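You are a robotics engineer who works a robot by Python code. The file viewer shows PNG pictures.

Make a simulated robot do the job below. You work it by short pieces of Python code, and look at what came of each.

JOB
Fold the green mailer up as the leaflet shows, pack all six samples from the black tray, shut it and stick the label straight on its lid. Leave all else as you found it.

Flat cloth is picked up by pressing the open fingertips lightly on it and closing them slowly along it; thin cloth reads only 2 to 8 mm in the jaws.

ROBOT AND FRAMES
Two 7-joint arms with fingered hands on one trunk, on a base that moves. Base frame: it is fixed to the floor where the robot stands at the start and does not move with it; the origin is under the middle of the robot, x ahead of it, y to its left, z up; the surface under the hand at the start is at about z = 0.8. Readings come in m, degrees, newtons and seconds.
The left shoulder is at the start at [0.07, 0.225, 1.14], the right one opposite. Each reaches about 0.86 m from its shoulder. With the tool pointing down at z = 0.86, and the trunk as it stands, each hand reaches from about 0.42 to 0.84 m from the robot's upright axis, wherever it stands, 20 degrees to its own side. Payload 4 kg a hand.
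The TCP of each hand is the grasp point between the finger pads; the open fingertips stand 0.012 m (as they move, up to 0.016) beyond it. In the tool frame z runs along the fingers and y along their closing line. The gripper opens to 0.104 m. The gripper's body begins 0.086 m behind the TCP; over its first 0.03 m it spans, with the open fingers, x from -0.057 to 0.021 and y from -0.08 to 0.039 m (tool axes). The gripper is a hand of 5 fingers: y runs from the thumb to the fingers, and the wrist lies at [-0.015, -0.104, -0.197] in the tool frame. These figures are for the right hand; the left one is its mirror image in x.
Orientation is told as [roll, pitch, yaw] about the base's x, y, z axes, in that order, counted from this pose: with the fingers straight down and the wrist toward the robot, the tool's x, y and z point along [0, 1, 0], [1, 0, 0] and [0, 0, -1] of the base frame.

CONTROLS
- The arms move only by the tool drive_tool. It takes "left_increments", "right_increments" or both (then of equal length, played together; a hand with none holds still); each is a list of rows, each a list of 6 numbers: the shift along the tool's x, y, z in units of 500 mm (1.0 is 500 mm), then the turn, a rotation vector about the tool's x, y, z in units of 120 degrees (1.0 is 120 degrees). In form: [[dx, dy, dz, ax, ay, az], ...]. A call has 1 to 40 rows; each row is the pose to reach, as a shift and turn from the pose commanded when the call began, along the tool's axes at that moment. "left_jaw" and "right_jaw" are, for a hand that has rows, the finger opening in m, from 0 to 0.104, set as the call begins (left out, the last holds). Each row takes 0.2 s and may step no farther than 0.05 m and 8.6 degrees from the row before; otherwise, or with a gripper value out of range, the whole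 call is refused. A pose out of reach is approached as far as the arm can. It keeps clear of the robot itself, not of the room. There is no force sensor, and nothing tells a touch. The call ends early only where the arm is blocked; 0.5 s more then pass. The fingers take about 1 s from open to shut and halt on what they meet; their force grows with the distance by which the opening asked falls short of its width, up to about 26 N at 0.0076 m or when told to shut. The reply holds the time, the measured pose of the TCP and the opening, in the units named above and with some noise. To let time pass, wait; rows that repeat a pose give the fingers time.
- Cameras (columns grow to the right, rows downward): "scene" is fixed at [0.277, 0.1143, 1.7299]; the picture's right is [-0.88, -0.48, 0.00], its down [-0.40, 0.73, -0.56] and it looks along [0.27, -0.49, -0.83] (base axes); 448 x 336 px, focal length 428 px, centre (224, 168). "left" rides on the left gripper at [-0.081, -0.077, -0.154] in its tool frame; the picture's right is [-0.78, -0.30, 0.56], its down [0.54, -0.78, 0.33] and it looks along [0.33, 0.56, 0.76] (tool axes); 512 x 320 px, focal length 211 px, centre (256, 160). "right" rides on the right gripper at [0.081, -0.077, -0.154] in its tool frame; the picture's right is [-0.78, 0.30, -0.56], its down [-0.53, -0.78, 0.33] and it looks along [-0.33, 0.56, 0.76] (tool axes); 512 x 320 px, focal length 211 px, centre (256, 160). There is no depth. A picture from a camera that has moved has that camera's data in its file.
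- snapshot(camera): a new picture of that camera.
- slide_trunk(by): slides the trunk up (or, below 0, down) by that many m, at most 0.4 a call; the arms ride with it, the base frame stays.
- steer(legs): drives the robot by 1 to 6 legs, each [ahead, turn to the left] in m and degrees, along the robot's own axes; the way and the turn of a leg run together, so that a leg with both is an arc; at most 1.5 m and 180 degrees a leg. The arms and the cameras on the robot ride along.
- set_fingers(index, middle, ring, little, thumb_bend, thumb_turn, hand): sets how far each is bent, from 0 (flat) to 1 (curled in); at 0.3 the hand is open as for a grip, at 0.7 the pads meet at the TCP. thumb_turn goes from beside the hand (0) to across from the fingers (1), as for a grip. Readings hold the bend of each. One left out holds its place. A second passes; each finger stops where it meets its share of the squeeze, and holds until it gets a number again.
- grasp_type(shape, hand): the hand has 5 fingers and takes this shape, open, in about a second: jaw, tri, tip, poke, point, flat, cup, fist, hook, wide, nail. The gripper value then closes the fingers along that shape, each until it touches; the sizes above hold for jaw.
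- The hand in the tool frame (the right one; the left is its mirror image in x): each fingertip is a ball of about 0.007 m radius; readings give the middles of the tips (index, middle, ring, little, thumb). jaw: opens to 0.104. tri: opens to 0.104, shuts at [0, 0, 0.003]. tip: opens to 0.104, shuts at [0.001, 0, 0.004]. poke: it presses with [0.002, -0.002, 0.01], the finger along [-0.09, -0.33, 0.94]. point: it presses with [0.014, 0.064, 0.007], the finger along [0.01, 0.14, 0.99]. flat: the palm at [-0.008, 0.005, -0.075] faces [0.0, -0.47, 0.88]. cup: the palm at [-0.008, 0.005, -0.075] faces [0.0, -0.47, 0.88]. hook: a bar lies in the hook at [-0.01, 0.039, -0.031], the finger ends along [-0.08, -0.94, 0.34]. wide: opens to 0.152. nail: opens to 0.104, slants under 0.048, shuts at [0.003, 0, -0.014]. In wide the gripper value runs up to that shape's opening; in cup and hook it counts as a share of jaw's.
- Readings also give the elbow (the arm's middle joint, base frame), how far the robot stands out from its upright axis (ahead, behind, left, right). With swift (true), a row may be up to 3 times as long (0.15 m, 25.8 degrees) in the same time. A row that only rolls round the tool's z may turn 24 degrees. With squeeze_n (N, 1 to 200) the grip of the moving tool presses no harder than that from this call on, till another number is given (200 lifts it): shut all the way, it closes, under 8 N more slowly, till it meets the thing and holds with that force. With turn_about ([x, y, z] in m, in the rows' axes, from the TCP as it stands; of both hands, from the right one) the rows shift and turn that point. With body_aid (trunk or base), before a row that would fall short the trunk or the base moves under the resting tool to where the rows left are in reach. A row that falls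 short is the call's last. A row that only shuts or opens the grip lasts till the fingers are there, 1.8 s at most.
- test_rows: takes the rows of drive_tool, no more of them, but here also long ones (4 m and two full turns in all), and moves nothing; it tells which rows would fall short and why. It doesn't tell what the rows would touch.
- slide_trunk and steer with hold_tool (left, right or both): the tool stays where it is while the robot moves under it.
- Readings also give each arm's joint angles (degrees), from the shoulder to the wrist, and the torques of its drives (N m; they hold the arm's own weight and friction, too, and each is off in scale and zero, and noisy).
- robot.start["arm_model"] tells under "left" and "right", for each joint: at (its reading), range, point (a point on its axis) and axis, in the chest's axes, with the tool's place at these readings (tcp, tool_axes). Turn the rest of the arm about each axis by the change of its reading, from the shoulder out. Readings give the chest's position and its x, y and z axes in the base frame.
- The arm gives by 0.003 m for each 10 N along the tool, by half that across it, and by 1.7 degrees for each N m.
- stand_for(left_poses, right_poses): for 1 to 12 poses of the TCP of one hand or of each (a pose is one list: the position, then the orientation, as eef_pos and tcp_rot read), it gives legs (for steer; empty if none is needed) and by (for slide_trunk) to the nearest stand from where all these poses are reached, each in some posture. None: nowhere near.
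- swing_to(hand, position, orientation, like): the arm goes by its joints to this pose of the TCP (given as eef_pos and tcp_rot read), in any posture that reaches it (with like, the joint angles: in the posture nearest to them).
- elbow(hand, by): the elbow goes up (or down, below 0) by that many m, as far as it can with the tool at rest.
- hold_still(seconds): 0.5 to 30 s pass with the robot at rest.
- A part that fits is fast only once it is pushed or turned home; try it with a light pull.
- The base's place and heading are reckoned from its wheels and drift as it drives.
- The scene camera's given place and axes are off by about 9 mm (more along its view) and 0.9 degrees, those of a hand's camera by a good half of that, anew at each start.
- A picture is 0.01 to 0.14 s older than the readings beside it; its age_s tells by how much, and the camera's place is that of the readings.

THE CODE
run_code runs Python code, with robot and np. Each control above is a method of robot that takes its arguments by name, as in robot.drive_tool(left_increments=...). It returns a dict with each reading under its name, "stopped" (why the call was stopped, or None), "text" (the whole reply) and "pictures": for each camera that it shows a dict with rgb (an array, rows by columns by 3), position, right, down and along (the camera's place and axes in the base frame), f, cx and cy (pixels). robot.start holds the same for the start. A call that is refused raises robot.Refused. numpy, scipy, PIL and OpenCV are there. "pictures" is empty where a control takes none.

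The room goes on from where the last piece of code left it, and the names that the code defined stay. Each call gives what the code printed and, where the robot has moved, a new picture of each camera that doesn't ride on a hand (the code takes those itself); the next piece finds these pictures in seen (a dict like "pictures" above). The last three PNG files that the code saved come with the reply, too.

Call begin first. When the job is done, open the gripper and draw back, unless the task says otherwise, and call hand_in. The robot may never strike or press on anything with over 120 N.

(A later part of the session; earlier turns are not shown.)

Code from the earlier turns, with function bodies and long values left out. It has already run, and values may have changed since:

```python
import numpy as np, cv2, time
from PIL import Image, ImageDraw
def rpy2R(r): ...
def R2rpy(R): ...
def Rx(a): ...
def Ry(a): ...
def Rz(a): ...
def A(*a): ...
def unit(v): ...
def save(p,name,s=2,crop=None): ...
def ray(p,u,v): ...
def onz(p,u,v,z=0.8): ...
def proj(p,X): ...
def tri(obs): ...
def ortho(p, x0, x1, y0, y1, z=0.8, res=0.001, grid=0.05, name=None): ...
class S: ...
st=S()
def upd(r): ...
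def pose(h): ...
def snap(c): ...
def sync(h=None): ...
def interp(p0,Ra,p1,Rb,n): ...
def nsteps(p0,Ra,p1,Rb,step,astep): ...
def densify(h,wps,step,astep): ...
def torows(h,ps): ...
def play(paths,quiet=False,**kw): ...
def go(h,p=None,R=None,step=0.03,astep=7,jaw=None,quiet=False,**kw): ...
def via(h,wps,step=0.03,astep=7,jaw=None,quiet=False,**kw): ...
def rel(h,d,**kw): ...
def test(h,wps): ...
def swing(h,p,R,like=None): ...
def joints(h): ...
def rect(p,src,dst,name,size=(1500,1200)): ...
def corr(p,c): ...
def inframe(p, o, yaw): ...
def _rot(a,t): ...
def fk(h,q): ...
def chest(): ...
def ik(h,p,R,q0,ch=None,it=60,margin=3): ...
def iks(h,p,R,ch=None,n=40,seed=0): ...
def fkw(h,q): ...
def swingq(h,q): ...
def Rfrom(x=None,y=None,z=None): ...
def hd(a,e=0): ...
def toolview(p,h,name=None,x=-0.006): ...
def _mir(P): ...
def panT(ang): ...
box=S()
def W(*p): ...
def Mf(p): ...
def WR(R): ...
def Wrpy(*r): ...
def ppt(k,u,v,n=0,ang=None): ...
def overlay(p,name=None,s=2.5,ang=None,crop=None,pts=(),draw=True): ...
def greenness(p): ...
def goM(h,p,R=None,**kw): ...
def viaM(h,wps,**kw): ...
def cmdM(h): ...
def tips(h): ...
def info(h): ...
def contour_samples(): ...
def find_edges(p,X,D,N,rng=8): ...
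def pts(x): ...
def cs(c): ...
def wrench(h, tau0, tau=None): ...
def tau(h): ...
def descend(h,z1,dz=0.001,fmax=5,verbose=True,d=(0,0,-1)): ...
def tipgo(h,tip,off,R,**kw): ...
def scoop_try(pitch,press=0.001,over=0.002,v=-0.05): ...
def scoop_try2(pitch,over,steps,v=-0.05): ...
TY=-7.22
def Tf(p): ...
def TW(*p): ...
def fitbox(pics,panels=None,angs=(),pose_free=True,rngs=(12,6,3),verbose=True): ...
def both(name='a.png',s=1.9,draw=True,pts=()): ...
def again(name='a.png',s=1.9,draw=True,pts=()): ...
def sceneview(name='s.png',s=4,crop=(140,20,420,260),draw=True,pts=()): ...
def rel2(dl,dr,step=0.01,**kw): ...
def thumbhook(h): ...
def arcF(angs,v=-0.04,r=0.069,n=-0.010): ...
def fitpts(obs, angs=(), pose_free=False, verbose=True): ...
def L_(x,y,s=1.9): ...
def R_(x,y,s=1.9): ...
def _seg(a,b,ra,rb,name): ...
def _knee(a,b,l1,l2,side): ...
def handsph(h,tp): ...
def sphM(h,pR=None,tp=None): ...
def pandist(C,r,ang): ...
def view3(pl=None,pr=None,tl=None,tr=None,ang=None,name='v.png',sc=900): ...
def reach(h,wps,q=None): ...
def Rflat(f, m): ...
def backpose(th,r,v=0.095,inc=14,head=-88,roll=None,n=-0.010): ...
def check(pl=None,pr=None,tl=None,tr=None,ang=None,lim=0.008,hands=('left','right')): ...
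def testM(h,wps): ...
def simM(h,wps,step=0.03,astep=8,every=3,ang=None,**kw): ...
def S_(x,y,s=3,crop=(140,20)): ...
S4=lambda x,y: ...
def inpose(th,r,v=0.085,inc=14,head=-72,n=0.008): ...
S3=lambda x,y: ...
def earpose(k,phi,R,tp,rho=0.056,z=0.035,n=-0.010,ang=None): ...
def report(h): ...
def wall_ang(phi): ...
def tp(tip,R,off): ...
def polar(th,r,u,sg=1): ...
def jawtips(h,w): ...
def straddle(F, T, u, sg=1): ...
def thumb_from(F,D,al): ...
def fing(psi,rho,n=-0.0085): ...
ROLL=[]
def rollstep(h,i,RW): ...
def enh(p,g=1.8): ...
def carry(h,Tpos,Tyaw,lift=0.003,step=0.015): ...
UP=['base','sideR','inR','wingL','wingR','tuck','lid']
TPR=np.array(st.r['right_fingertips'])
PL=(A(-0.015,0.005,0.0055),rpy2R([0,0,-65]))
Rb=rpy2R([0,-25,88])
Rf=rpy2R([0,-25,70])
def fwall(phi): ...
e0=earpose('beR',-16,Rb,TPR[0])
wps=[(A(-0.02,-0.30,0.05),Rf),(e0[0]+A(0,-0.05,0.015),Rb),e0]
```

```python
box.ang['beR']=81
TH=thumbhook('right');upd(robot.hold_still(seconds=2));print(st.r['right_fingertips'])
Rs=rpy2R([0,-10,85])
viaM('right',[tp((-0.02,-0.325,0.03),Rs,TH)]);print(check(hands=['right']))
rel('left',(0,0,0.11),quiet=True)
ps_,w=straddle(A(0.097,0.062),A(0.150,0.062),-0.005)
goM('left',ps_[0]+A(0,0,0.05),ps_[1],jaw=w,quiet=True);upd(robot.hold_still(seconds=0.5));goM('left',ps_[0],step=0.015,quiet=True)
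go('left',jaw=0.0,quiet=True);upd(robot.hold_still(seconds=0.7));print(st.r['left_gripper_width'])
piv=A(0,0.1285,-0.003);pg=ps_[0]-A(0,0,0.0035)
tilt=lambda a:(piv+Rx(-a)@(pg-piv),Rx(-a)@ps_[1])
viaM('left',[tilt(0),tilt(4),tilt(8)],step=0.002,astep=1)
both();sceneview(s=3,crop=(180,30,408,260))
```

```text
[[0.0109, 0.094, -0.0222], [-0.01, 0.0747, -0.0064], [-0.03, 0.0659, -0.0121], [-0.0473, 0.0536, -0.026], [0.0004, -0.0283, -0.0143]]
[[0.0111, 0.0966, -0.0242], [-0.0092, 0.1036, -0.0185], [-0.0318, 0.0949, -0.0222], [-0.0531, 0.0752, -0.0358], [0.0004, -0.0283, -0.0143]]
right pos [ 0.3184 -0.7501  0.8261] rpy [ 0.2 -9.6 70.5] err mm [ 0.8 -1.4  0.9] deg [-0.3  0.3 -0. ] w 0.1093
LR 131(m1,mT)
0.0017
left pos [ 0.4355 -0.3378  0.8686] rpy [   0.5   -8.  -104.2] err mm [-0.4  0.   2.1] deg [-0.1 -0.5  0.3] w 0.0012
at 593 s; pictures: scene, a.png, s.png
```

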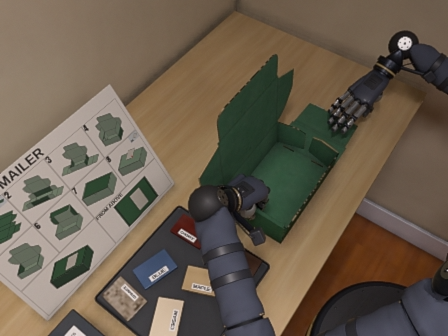

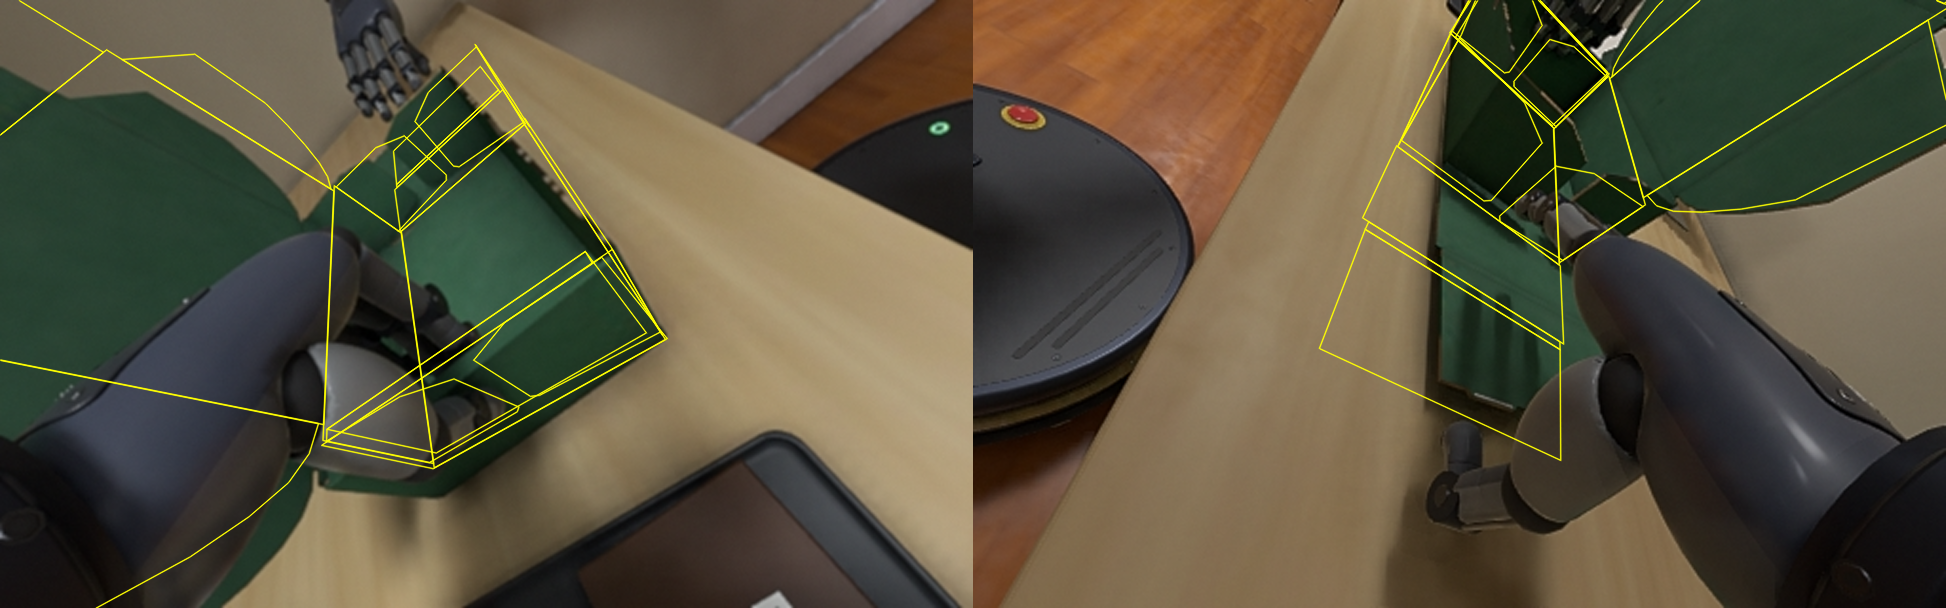

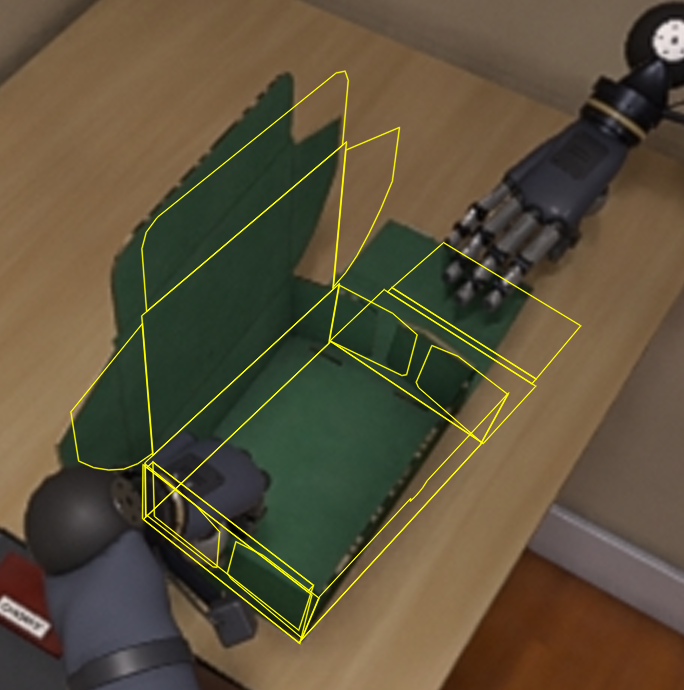

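```python
S3b=lambda x,y:S_(x,y,3,(180,30))
X,e=tri([(st.pr,*R_(1438,378)),(st.ps,*S3b(533,289))]);print(Mf(X),e)
print(Mf(onz(st.ps,*S3b(390,221),X[2])))
overlay(enh(st.pr),'a.png',s=5,crop=(200,110,360,290),draw=False);
```

```text
[-0.0229 -0.2927  0.014 ] [0.0003, 0.0003]
[ 0.125  -0.2728  0.014 ]
at 593 s; pictures: a.png
```

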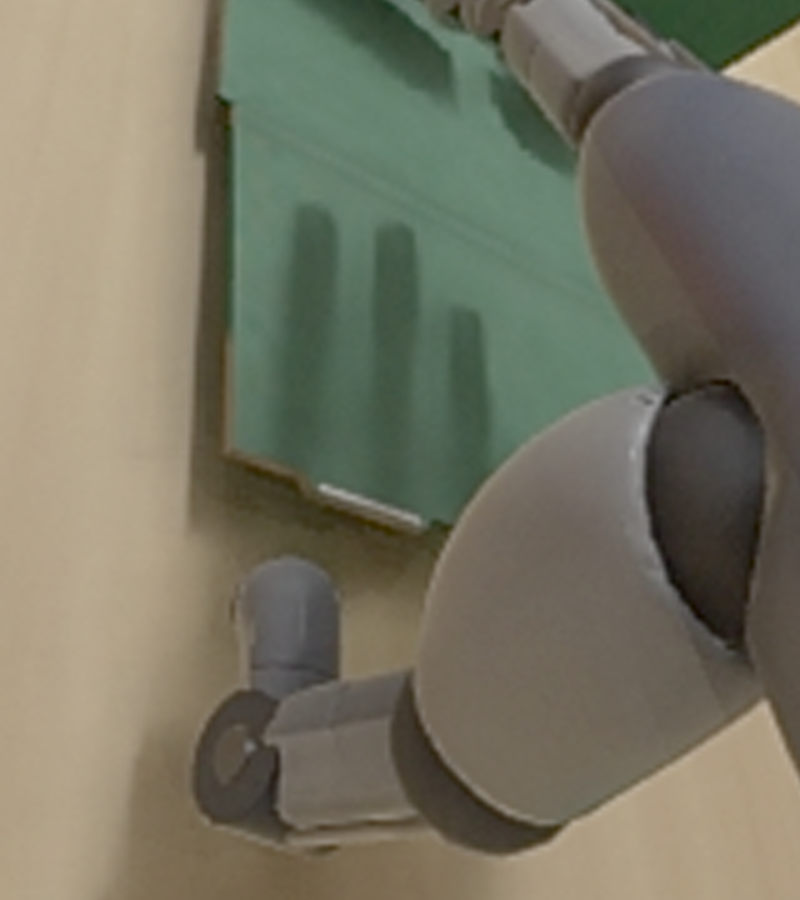

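```python
viaM('left',[tilt(11)],step=0.002,astep=1)
both(draw=False);sceneview(s=3,crop=(180,30,408,260),draw=False)
overlay(enh(st.pr),'a.png',s=5,crop=(200,110,360,290),draw=False);
```

```text
left pos [ 0.4369 -0.3355  0.869 ] rpy [   0.1  -10.9 -104.5] err mm [ 0.2 -1.   2.8] deg [ 0.1 -0.1 -0. ] w 0.0012
at 593 s; pictures: scene, s.png, a.png
```

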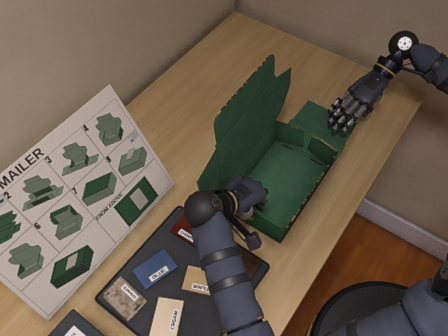

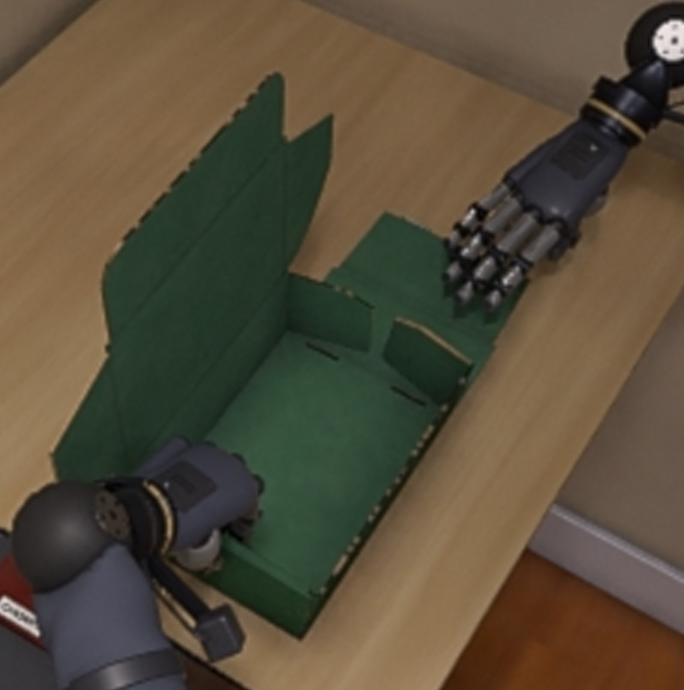

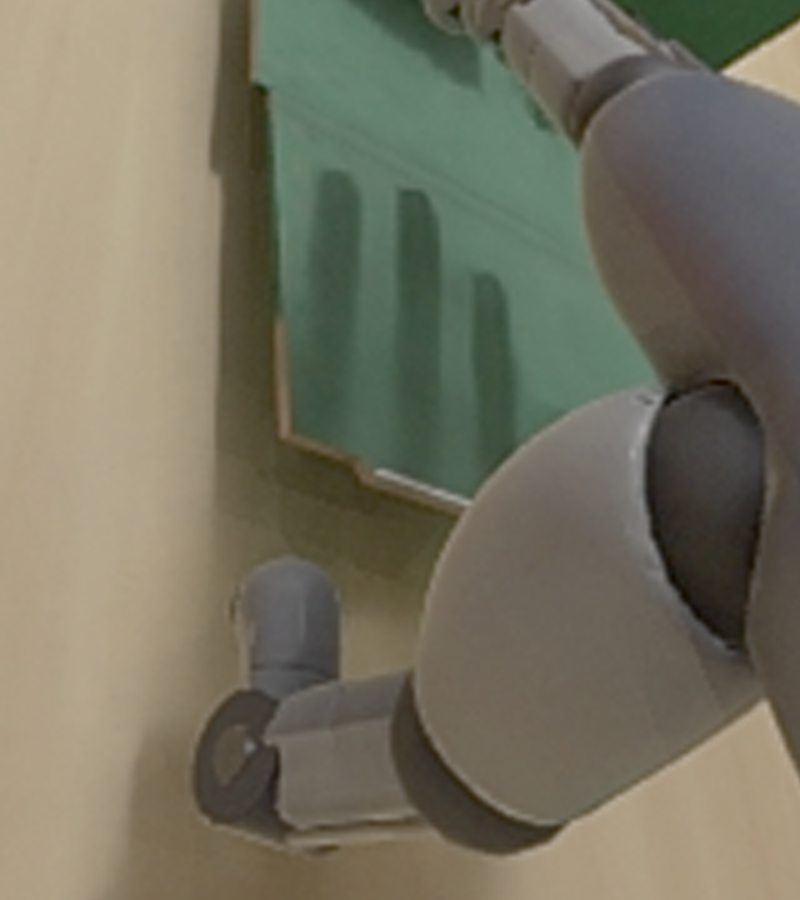

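```python
X,e=tri([(st.pr,200+283/5,110+432/5),(st.ps,*S3b(526,282))]);Xf=Mf(X);Xr=Mf(onz(st.ps,*S3b(385,211),X[2]));print(Xf,e,Xr)
dy=np.degrees(np.arctan2(Xr[1]-Xf[1],Xr[0]-Xf[0]));print(dy)
mid=W((Xf+Xr)/2);ynew=box.yaw+dy;o=mid-Rz(ynew)@A(0,-0.292,0);o[2]=box.o[2]
downW=(W(ps_[0]+A(0,0.008,0.001)),WR(ps_[1]))
box.o,box.yaw=o,ynew;print(Tf(box.o),box.yaw-TY)
Rs=rpy2R([0,-10,80])
wps=[tp((-0.02,-0.315,0.02),Rs,TH),tp((-0.02,-0.310,0.007),Rs,TH),tp((-0.02,-0.280,0.007),Rs,TH),tp((-0.02,-0.280,0.018),rpy2R([0,-18,80]),TH)]
print(testM('right',wps));viaM('right',wps,step=0.008)
via('left',[downW],step=0.002,astep=2)
go('left',jaw=0.045,quiet=True);upd(robot.hold_still(seconds=0.6));rel('left',(0,0,0.055),quiet=True)
box.ang['sideR']=9
both();fitbox([st.pl,st.pr,cs('scene')],['wingL','wingR','tuck','lid'],rngs=(20,10,5,3));again()
```

```text
[-0.0154 -0.2894  0.0208] [0.0004, 0.0004] [ 0.1333 -0.2742  0.0208]
5.847021266177519
[-0.0469  0.1645  0.    ] -1.3951382568127544
every row is in reach
right pos [ 0.386  -0.7116  0.8169] rpy [  0.  -18.2  71.5] err mm [-0.7 -0.9 -0.6] deg [ 0.2 -0.1  0.1] w 0.1096
left pos [ 0.4359 -0.3387  0.8692] rpy [   0.2   -0.2 -104.1] err mm [ 0.3  0.2 -1.7] deg [-0.2 -0.1  0.4] w 0.0012
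box T [-0.0591  0.1729  0.    ] yaw 0.64 {'front': 86, 'back': 89, 'lid': -3.5, 'feL': 90, 'beL': 90, 'sideL': 90, 'stripL': 90, 'inL': 90, 'feR': 84, 'beR': 81, 'sideR': 9} [13, 11, 64] med 0.46
at 602 s; pictures: scene, a.png
```

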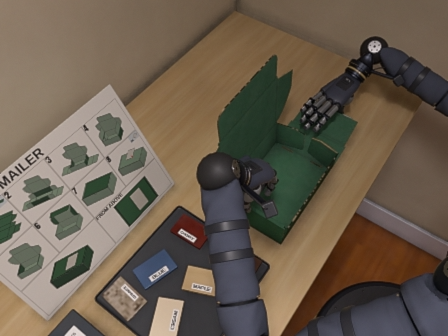

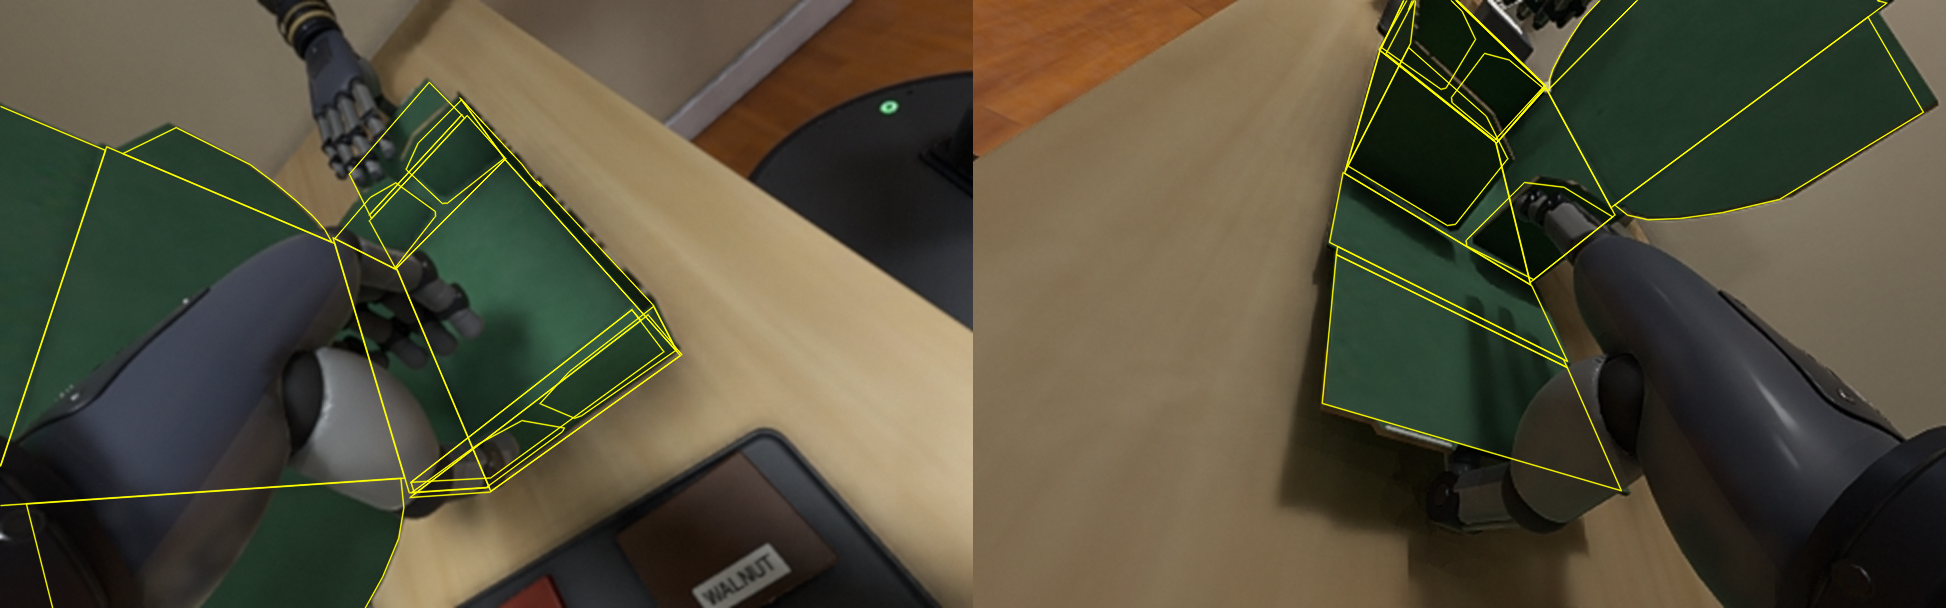

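```python
PL=(A(-0.012,0.03,0.0055),rpy2R([0,0,-65]))
goM('left',PL[0]+A(0,0,0.115),PL[1],jaw=0.09,quiet=True);upd(robot.hold_still(seconds=0.5));goM('left',PL[0]+A(0,0,0.012),step=0.015,quiet=True);goM('left',PL[0],step=0.002)
both();fitbox([st.pl,st.pr,cs('scene')],['wingL','wingR','tuck','lid'],angs=['lid']);again()
p,R=cmdM('right');tipR=p+R@TH;print(tipR)
Rs=rpy2R([0,-20,80])
SW=[(th,np.interp(th,[10,45,100],[0.155,0.143,0.137]),np.interp(th,[10,45],[tipR[0],-0.02])) for th in range(15,96,5)]
wps=[tp(polar(*s,sg=-1),Rs,TH) for s in SW]
for s,w in list(zip(SW,wps))[::4]:
    th=s[0]+4;print(s[0],check(pr=w,ang=dict(box.ang,sideR=min(90,th-0.1*th),stripR=0.13*th,inR=0.13*th),hands=['right']))
print(testM('right',wps))
RW=[straddle(F,T,-0.013,-1) for F,T,an in ROLL]
for (q,e,el),(ps_,w) in list(zip(reach('right',[r[0] for r in RW]),RW))[::2]: print(np.round(q),round(e,4),el,check(pr=ps_,tr=jawtips('right',w),hands=['right'],lim=-1))
```

```text
left pos [ 0.4196 -0.426   0.8137] rpy [ -0.1  -0.9 -71.5] err mm [ 1.1 -0.6  3.8] deg [-0.9 -0.2  0.1] w 0.0883
box T [-0.0583  0.1678  0.    ] yaw 0.82 {'front': 86, 'back': 89, 'lid': -2.8, 'feL': 90, 'beL': 90, 'sideL': 90, 'stripL': 90, 'inL': 90, 'feR': 84, 'beR': 81, 'sideR': 9} [5, 18, 86] med 0.35
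[-0.0195 -0.2825  0.018 ]
15 LR 125(m1,mT) | r-inR:tT+1,t1+4,t2+5,t0+7
35 LR 118(i1,mT) | r-inR:tT+1,t0+4,t1+5,t2+6
55 LR 101(palm,mT) | r-inR:tT+0,t2+6
75 LR 87(palm,mT) | r-inR:tT+0,t2+6
95 LR 65(palm,iT) | r-inR:tT-1,t2+4
every row is in reach
[  42.   19.   -8.   40.  106. -111.  -98.] 0.0002 [-0.3333 -0.1983  0.1764] LR 201(m1,mT) | r-WALL:wrist+24
[  35.   14.   -7.   57.  107. -103.  -89.] 0.0 [-0.3524 -0.1637  0.1418] LR 141(i1,mT)
[ 32.   9. -10.  64. 104. -97. -86.] 0.0 [-0.3598 -0.1369  0.1266] LR 81(i1,mT)
[ 32.  11. -18.  73.  92. -92. -79.] 0.0001 [-0.3597 -0.1443  0.1292] LR 50(i1,mT)
[ 37.  13. -30.  81.  75. -91. -66.] 0.0 [-0.3433 -0.1572  0.1458] LR 40(i1,m1)
[ 39.  14. -34.  83.  68. -92. -63.] 0.0001 [-0.3358 -0.1616  0.1537] LR 50(m1,m1)
at 607 s; pictures: scene, a.png
```

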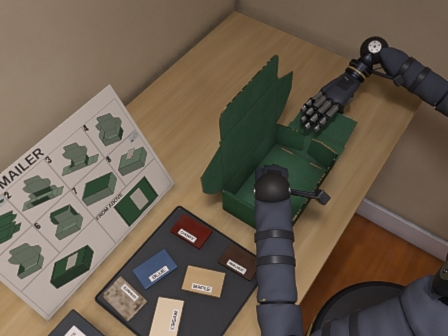

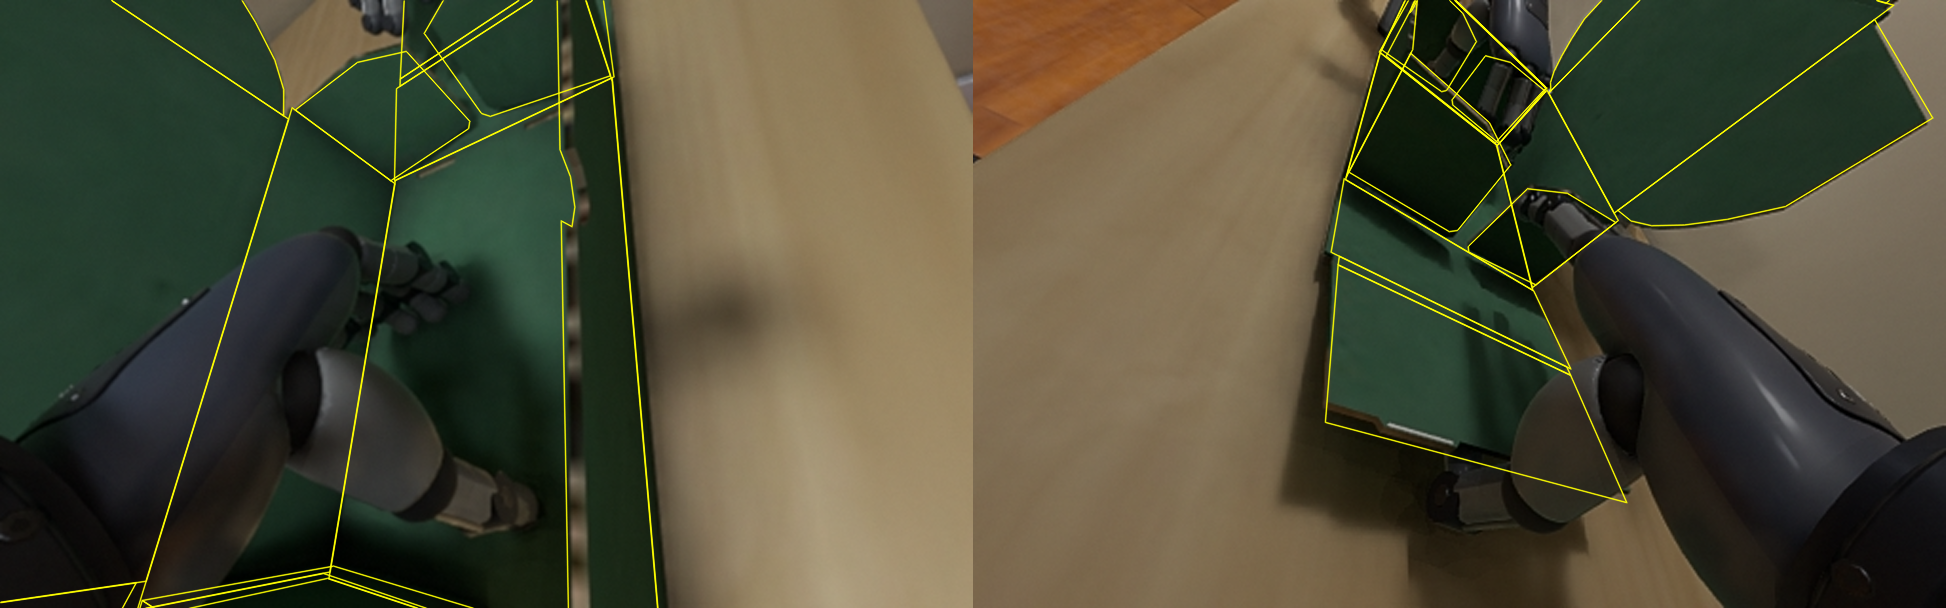

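```python
print(Mf(onz(st.pl,*L_(421,176),box.o[2])),Mf(onz(st.pl,*L_(454,161),box.o[2])))
SW=[(th,np.interp(th,[10,45,100],[0.153,0.141,0.136]),np.interp(th,[10,45],[tipR[0],-0.02])) for th in range(15,96,5)]
wps=[tp(polar(*s,sg=-1),Rs,TH) for s in SW]
viaM('right',wps,step=0.012);box.ang.update(sideR=88,stripR=14,inR=14);both('b.png')
viaM('right',[tp(polar(th,0.145,-0.02,-1),Rs,TH) for th in (85,70,55,45)]+[tp(polar(42,0.20,-0.02,-1),Rs,TH)],step=0.02)
box.ang.update(sideR=56,stripR=6,inR=6)
upd(robot.grasp_type(shape='jaw',hand='right'));upd(robot.hold_still(seconds=1))
both()
```

```text
[ 0.0548 -0.1198  0.    ] [ 0.0248 -0.1196  0.    ]
right pos [ 0.406  -0.5449  0.9376] rpy [  0.1 -19.7  73.8] err mm [ 2.3 -1.1  1. ] deg [-0.3  0.2  0.2] w 0.1107
right pos [ 0.3861 -0.7042  0.9354] rpy [  0.1 -19.9  73.9] err mm [ 0.3 -0.9  0.9] deg [-0.1  0.1  0.3] w 0.1095
at 619 s; pictures: scene, b.png, a.png
```

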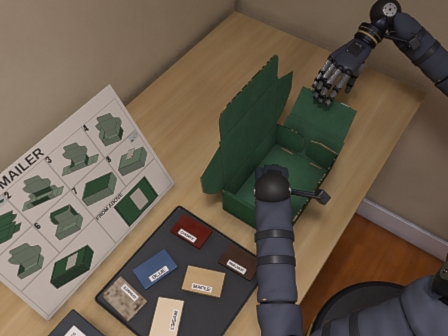

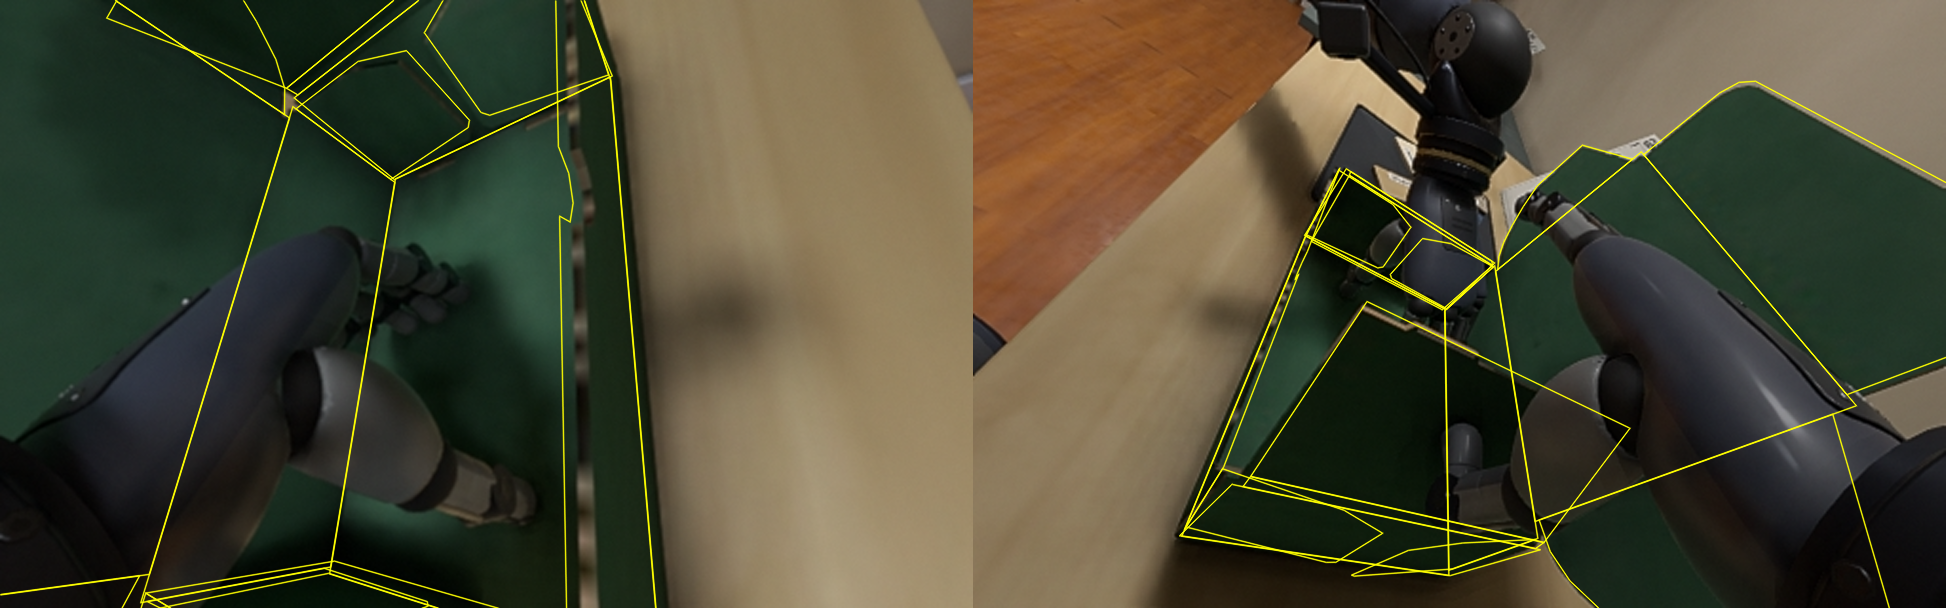

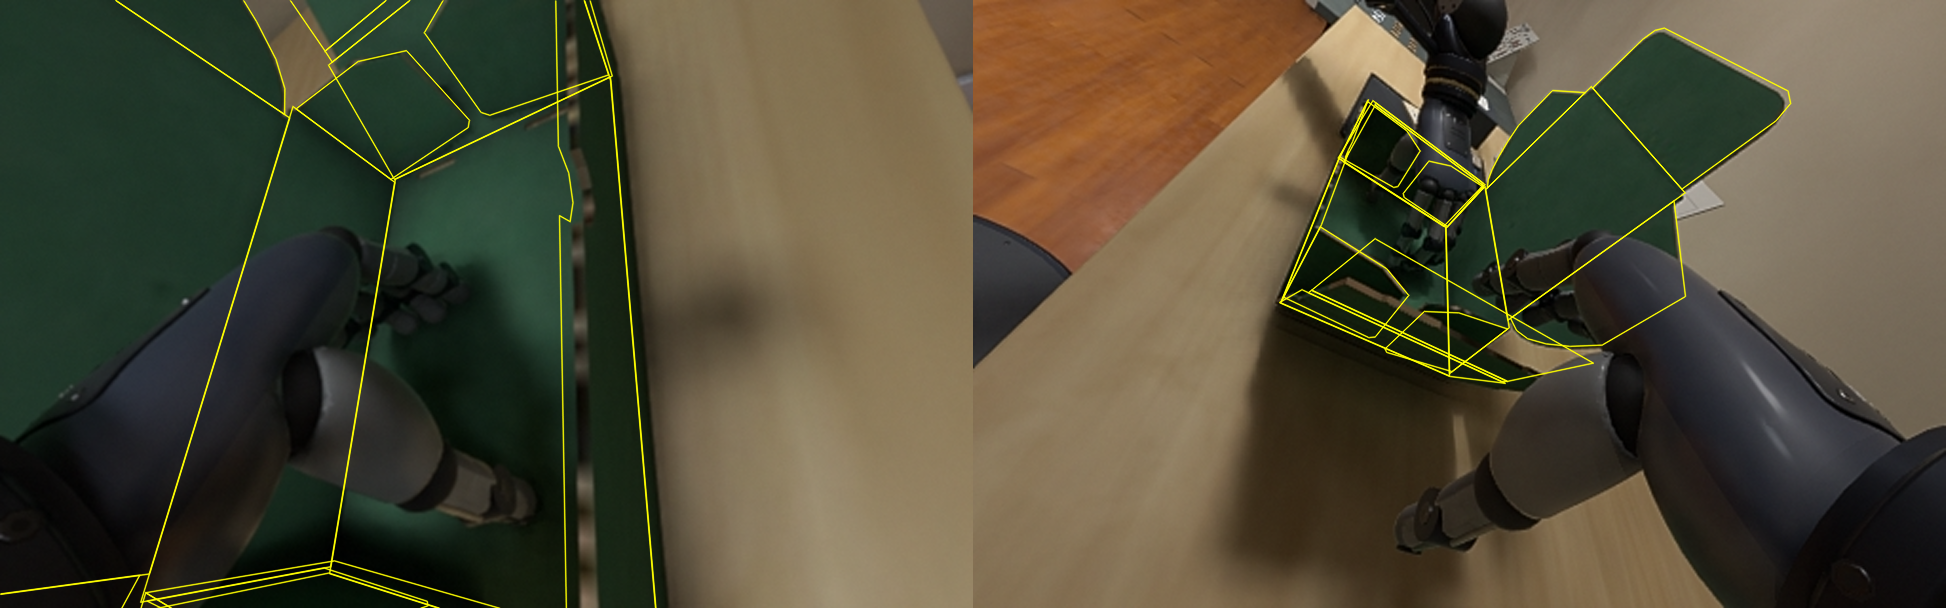

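```python
sceneview(s=3,crop=(180,30,408,260))
fitpts([(st.ps,('inR',0.076,-0.297),(301,88)),(st.ps,('inR',-0.076,-0.297),(355,111)),(st.pr,('inR',-0.076,-0.297),R_(1340,278))],['sideR','stripR'])
print(ppt('inR',0,-0.297),Mf(tips('right')))
Ra=rpy2R([0,-20,85]);Rb_=rpy2R([0,-38,90]);JT=jawtips('right',0.088)
wps=[(A(-0.02,-0.255,0.145),Ra),(A(-0.015,-0.30,0.135),Ra),(A(-0.013,-0.295,0.085),rpy2R([0,-25,88])),tp((-0.002,-0.228,0.10),Rb_,JT[1])]
simM('right',wps,step=0.015,every=2,tr=JT);print(testM('right',wps+[RW[1][0]]))
```

```text
box T [-0.0583  0.1678  0.    ] yaw 0.82 {'front': 86, 'back': 89, 'lid': -2.8, 'feL': 90, 'beL': 90, 'sideL': 90, 'stripL': 90, 'inL': 90, 'feR': 84, 'beR': 81, 'sideR': 34.2, 'stripR': 34.7, 'inR': 6} res [-0.9  0.8 -0.8  2.6  5.3  2.7]
[ 0.     -0.219   0.1304] [[-0.0102 -0.189   0.1478]
 [ 0.0068 -0.1911  0.1469]
 [ 0.0236 -0.1944  0.1507]
 [ 0.0366 -0.2063  0.1678]
 [-0.0229 -0.3003  0.1101]]
0 [  38.   26.  -13.   82.   89. -100.  -66.]  [-0.36 -0.23  0.17] LR 192(i1,iT)
2 [  40.   27.  -13.   79.   91. -103.  -69.]  [-0.36 -0.23  0.18] LR 210(i1,iT)
4 [  41.   28.  -12.   75.   91. -104.  -73.]  [-0.36 -0.24  0.19] LR 229(m1,mT)
6 [  42.   28.  -12.   70.   92. -105.  -77.]  [-0.36 -0.24  0.19] LR 232(m1,mT)
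8 [  41.   27.  -13.   65.   92. -105.  -83.]  [-0.36 -0.23  0.18] LR 222(m1,mT)
10 [  41.   24.  -12.   57.   95. -106.  -89.]  [-0.35 -0.22  0.18] LR 208(m1,mT) | r-WALL:wrist+28
11 [  41.   22.  -11.   51.   98. -107.  -93.]  [-0.34 -0.21  0.17] LR 199(m1,mT) | r-inR:iT+7,mT+7,m2+7,rT+7 | r-WALL:wrist+29
every row is in reach
at 622 s; pictures: scene, s.png
```

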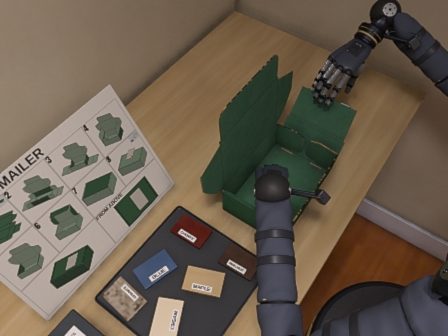

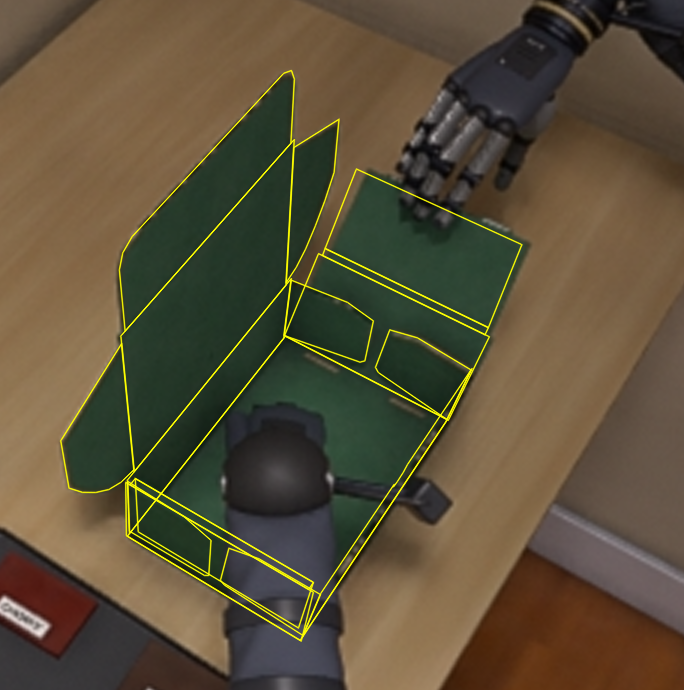

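```python
box.ang.update(sideR=50,stripR=5,inR=5)
wps=[(A(-0.02,-0.25,0.155),Ra),(A(-0.015,-0.305,0.15),Ra),(A(-0.013,-0.303,0.085),rpy2R([0,-22,88])),tp((-0.002,-0.232,0.10),Rb_,JT[1])]
viaM('right',wps[:2],jaw=0.088,step=0.02,quiet=True);viaM('right',wps[2:],step=0.015)
rel('left',(0,0,0.02),quiet=True);PL=(A(-0.012,0.045,0.0055),rpy2R([0,0,-65]));goM('left',PL[0]+A(0,0,0.02),PL[1],quiet=True);goM('left',PL[0]+A(0,0,0.008),quiet=True);goM('left',PL[0],step=0.002)
RW=[straddle(F,T,-0.013,-1) for F,T,an in ROLL]
for i in range(1,5): rollstep('right',i,RW)
both('b.png')
for i in range(5,7): rollstep('right',i,RW);upd(robot.hold_still(seconds=0.5))
both()
```

```text
right pos [ 0.3843 -0.7337  0.8751] rpy [  0.  -38.1  83.8] err mm [ 0.7 -0.5 -1.1] deg [ 0.1 -0.   0.2] w 0.0878
left pos [ 0.4196 -0.4162  0.8133] rpy [  0.3  -0.8 -71.2] err mm [-0.7 -0.6  3.4] deg [-0.7 -0.5  0.2] w 0.088
1 (66, 16) w 0.088 0.0877 F [-0.0021 -0.1855  0.1278] T [-0.0128 -0.2458  0.0449] err [-0.  -0.6  0.6]
2 (80, 22) w 0.088 0.0887 F [-0.001  -0.1506  0.141 ] T [-0.0118 -0.2094  0.057 ] err [ 1.1 -0.8  1.8]
3 (88, 28) w 0.088 0.0887 F [-0.0021 -0.1094  0.1387] T [-0.0122 -0.1694  0.0569] err [ 0.1 -2.7 -1.1]
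4 (90, 48) w 0.088 0.0891 F [-0.0021 -0.0883  0.1336] T [-0.0132 -0.1509  0.0493] err [-0.5 -1.   0.3]
5 (90, 70) w 0.077 0.0683 F [-0.0019 -0.0772  0.1118] T [-0.0122 -0.1314  0.0517] err [-0.1 -2.3 -0.7]
6 (90, 90) w 0.068 0.0705 F [-0.0013 -0.0681  0.0946] T [-0.0123 -0.1379  0.0447] err [ 0.4 -1.3 -0.9]
at 641 s; pictures: scene, b.png, a.png
```

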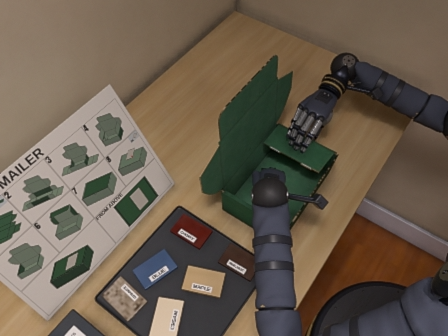

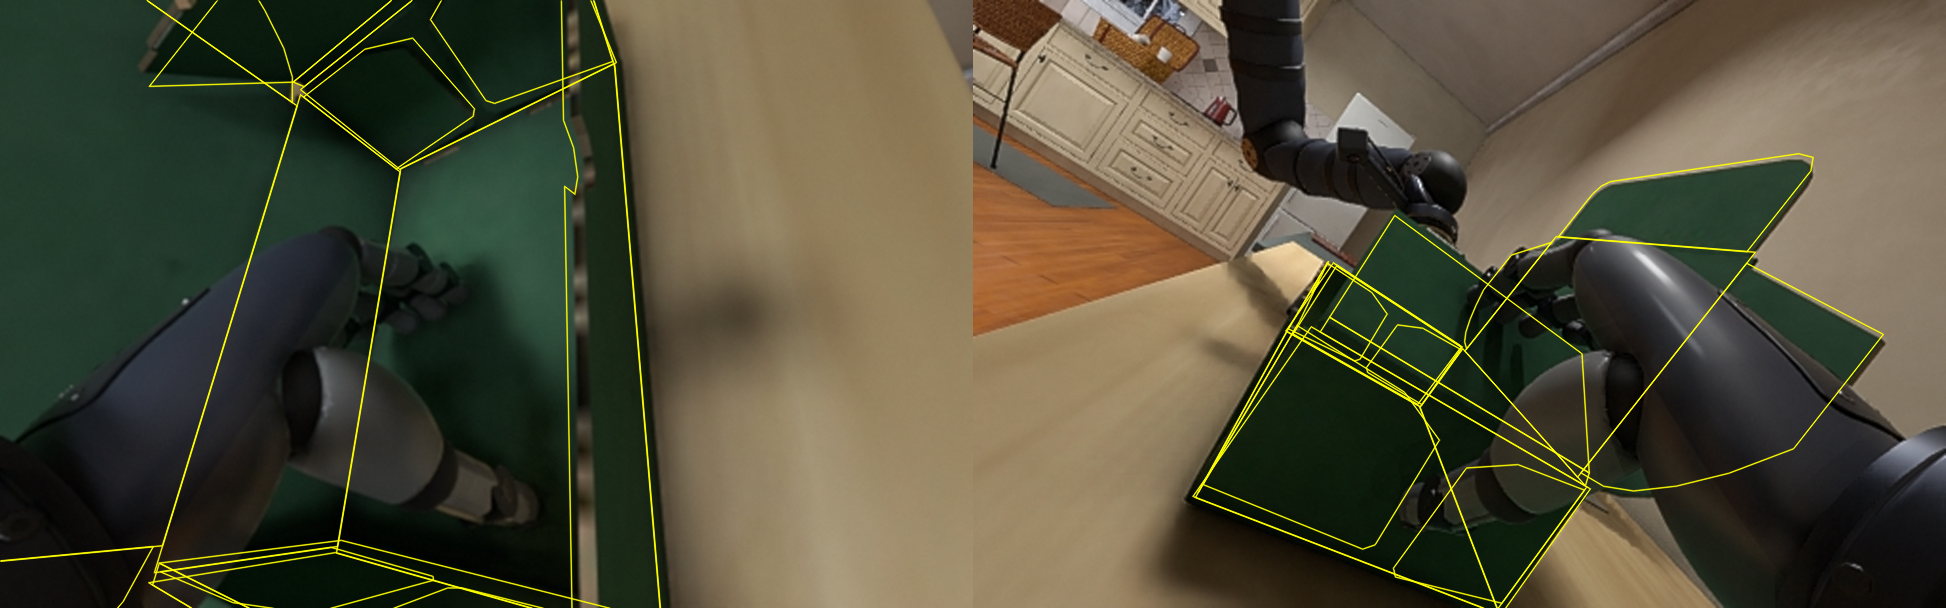

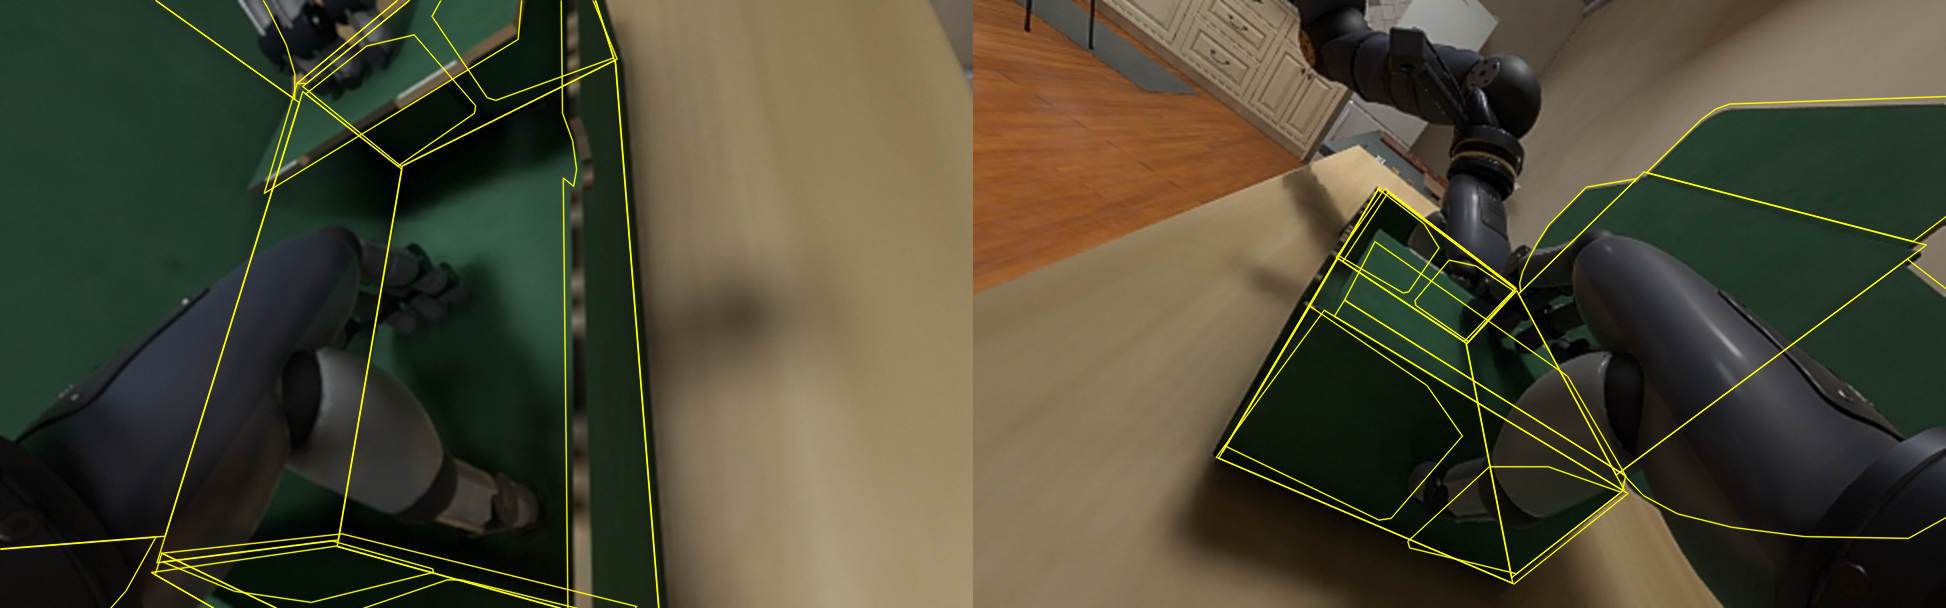

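```python
for i in range(7,10): rollstep('right',i,RW);upd(robot.hold_still(seconds=1.0));print(st.r['right_gripper_width'])
a=overlay(enh(cs('left')),s=5,crop=(130,0,330,140),draw=False)
ps_,w=straddle(A(0.090,0.016),A(0.138,0.016),-0.013,-1)
viaM('right',[ps_],step=0.004,jaw=w);upd(robot.hold_still(seconds=0.5));print(st.r['right_gripper_width'],Mf(tips('right'))[[1,4]])
b=overlay(enh(cs('left')),s=5,crop=(130,0,330,140),draw=False)
Image.fromarray(np.hstack([a,b])).save('a.png')
```

```text
7 (90, 112) w 0.057 0.0571 F [-0.0014 -0.0701  0.0727] T [-0.0121 -0.1379  0.0459] err [ 0.2 -1.3 -0.1]
0.0562
8 (90, 135) w 0.044 0.0416 F [-0.0015 -0.0776  0.0541] T [-0.0133 -0.1327  0.0435] err [-0.3 -0.8  0.4]
0.0402
9 (90, 158) w 0.027 0.0326 F [-0.0004 -0.0881  0.0384] T [-0.0114 -0.1318  0.039 ] err [ 1.9 -0.5 -0.5]
0.0276
right pos [ 0.4014 -0.5745  0.8258] rpy [-0.1 -0.1 83.9] err mm [-0.1 -1.   1.9] deg [ 0.1 -0.1  0.3] w 0.033
0.0307 [[-0.0019 -0.0909  0.0181]
 [-0.0134 -0.1314  0.0193]]
at 650 s; pictures: scene, a.png
```

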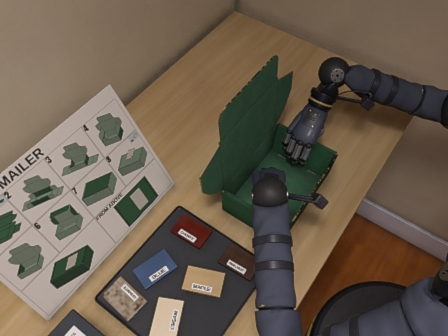

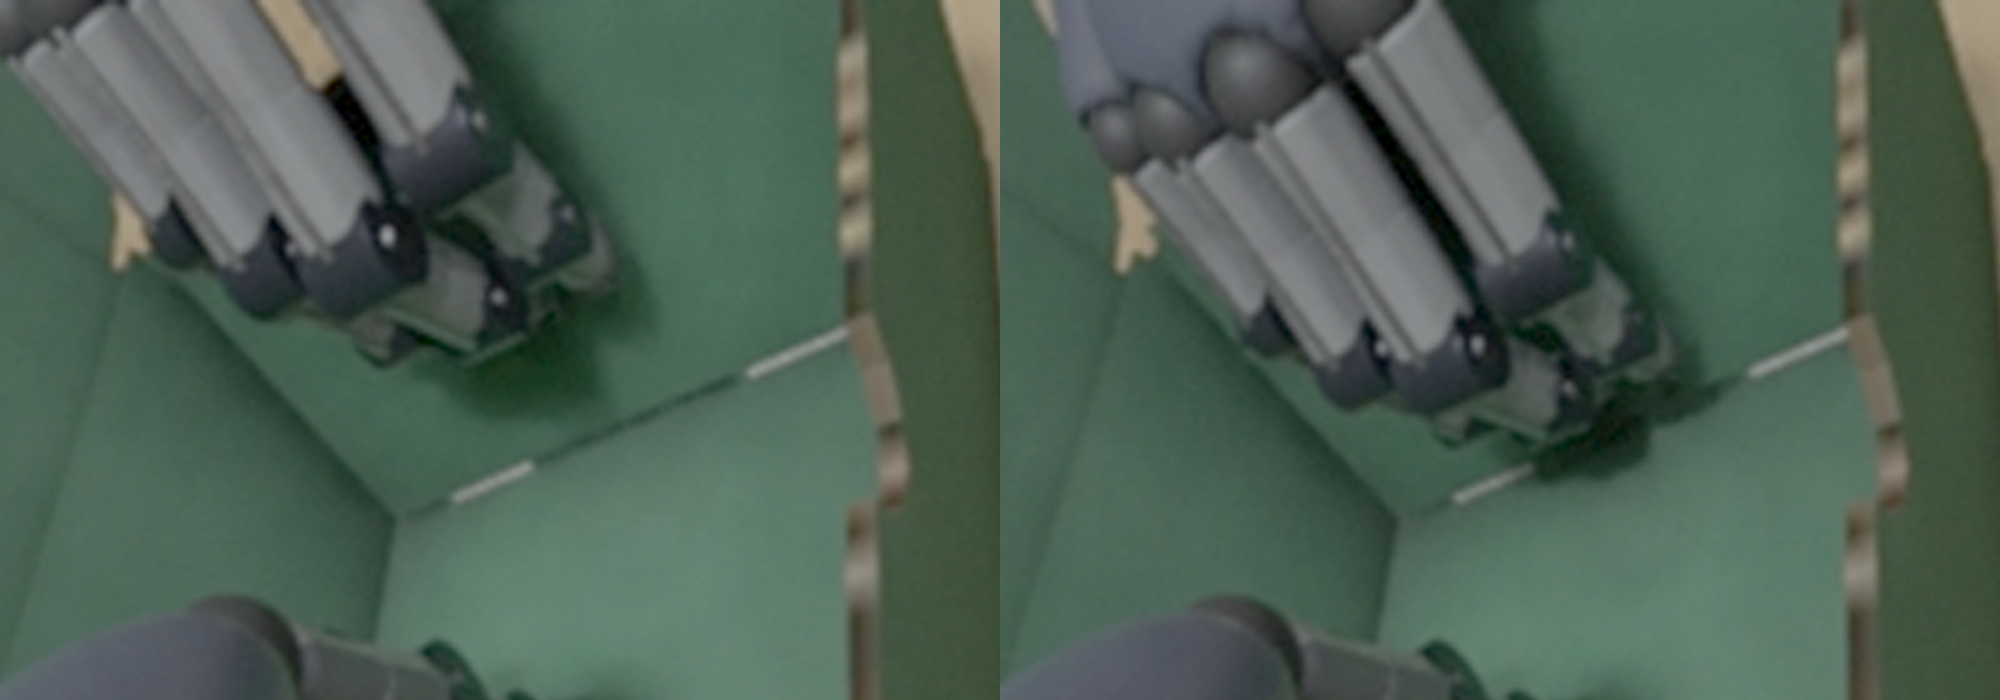

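```python
for vf in (0.101,0.111):
    ps_,w=straddle(A(vf,0.0165),A(0.1355,0.0165),-0.013,-1)
    viaM('right',[ps_],jaw=w-0.002 if vf<0.11 else 0.0,step=0.002,squeeze_n=200);upd(robot.hold_still(seconds=1.2));print(st.r['right_gripper_width'],Mf(tips('right'))[[1,4]])
a=overlay(enh(cs('left')),s=5,crop=(130,0,330,140),draw=False)
Image.fromarray(a).save('a.png')
```

```text
right pos [ 0.4017 -0.5788  0.8249] rpy [-0.2 -0.2 83.9] err mm [ 0.6 -1.   0.5] deg [ 0.2 -0.2  0.3] w 0.0228
0.022 [[-0.0004 -0.1002  0.0191]
 [-0.0128 -0.1296  0.0198]]
right pos [ 0.4015 -0.5837  0.8246] rpy [-0.2 -0.1 83.9] err mm [ 1.  -1.   0.2] deg [ 0.1 -0.2  0.3] w 0.0139
0.0138 [[-0.0029 -0.1103  0.0181]
 [-0.0144 -0.1297  0.0212]]
at 655 s; pictures: scene, a.png
```

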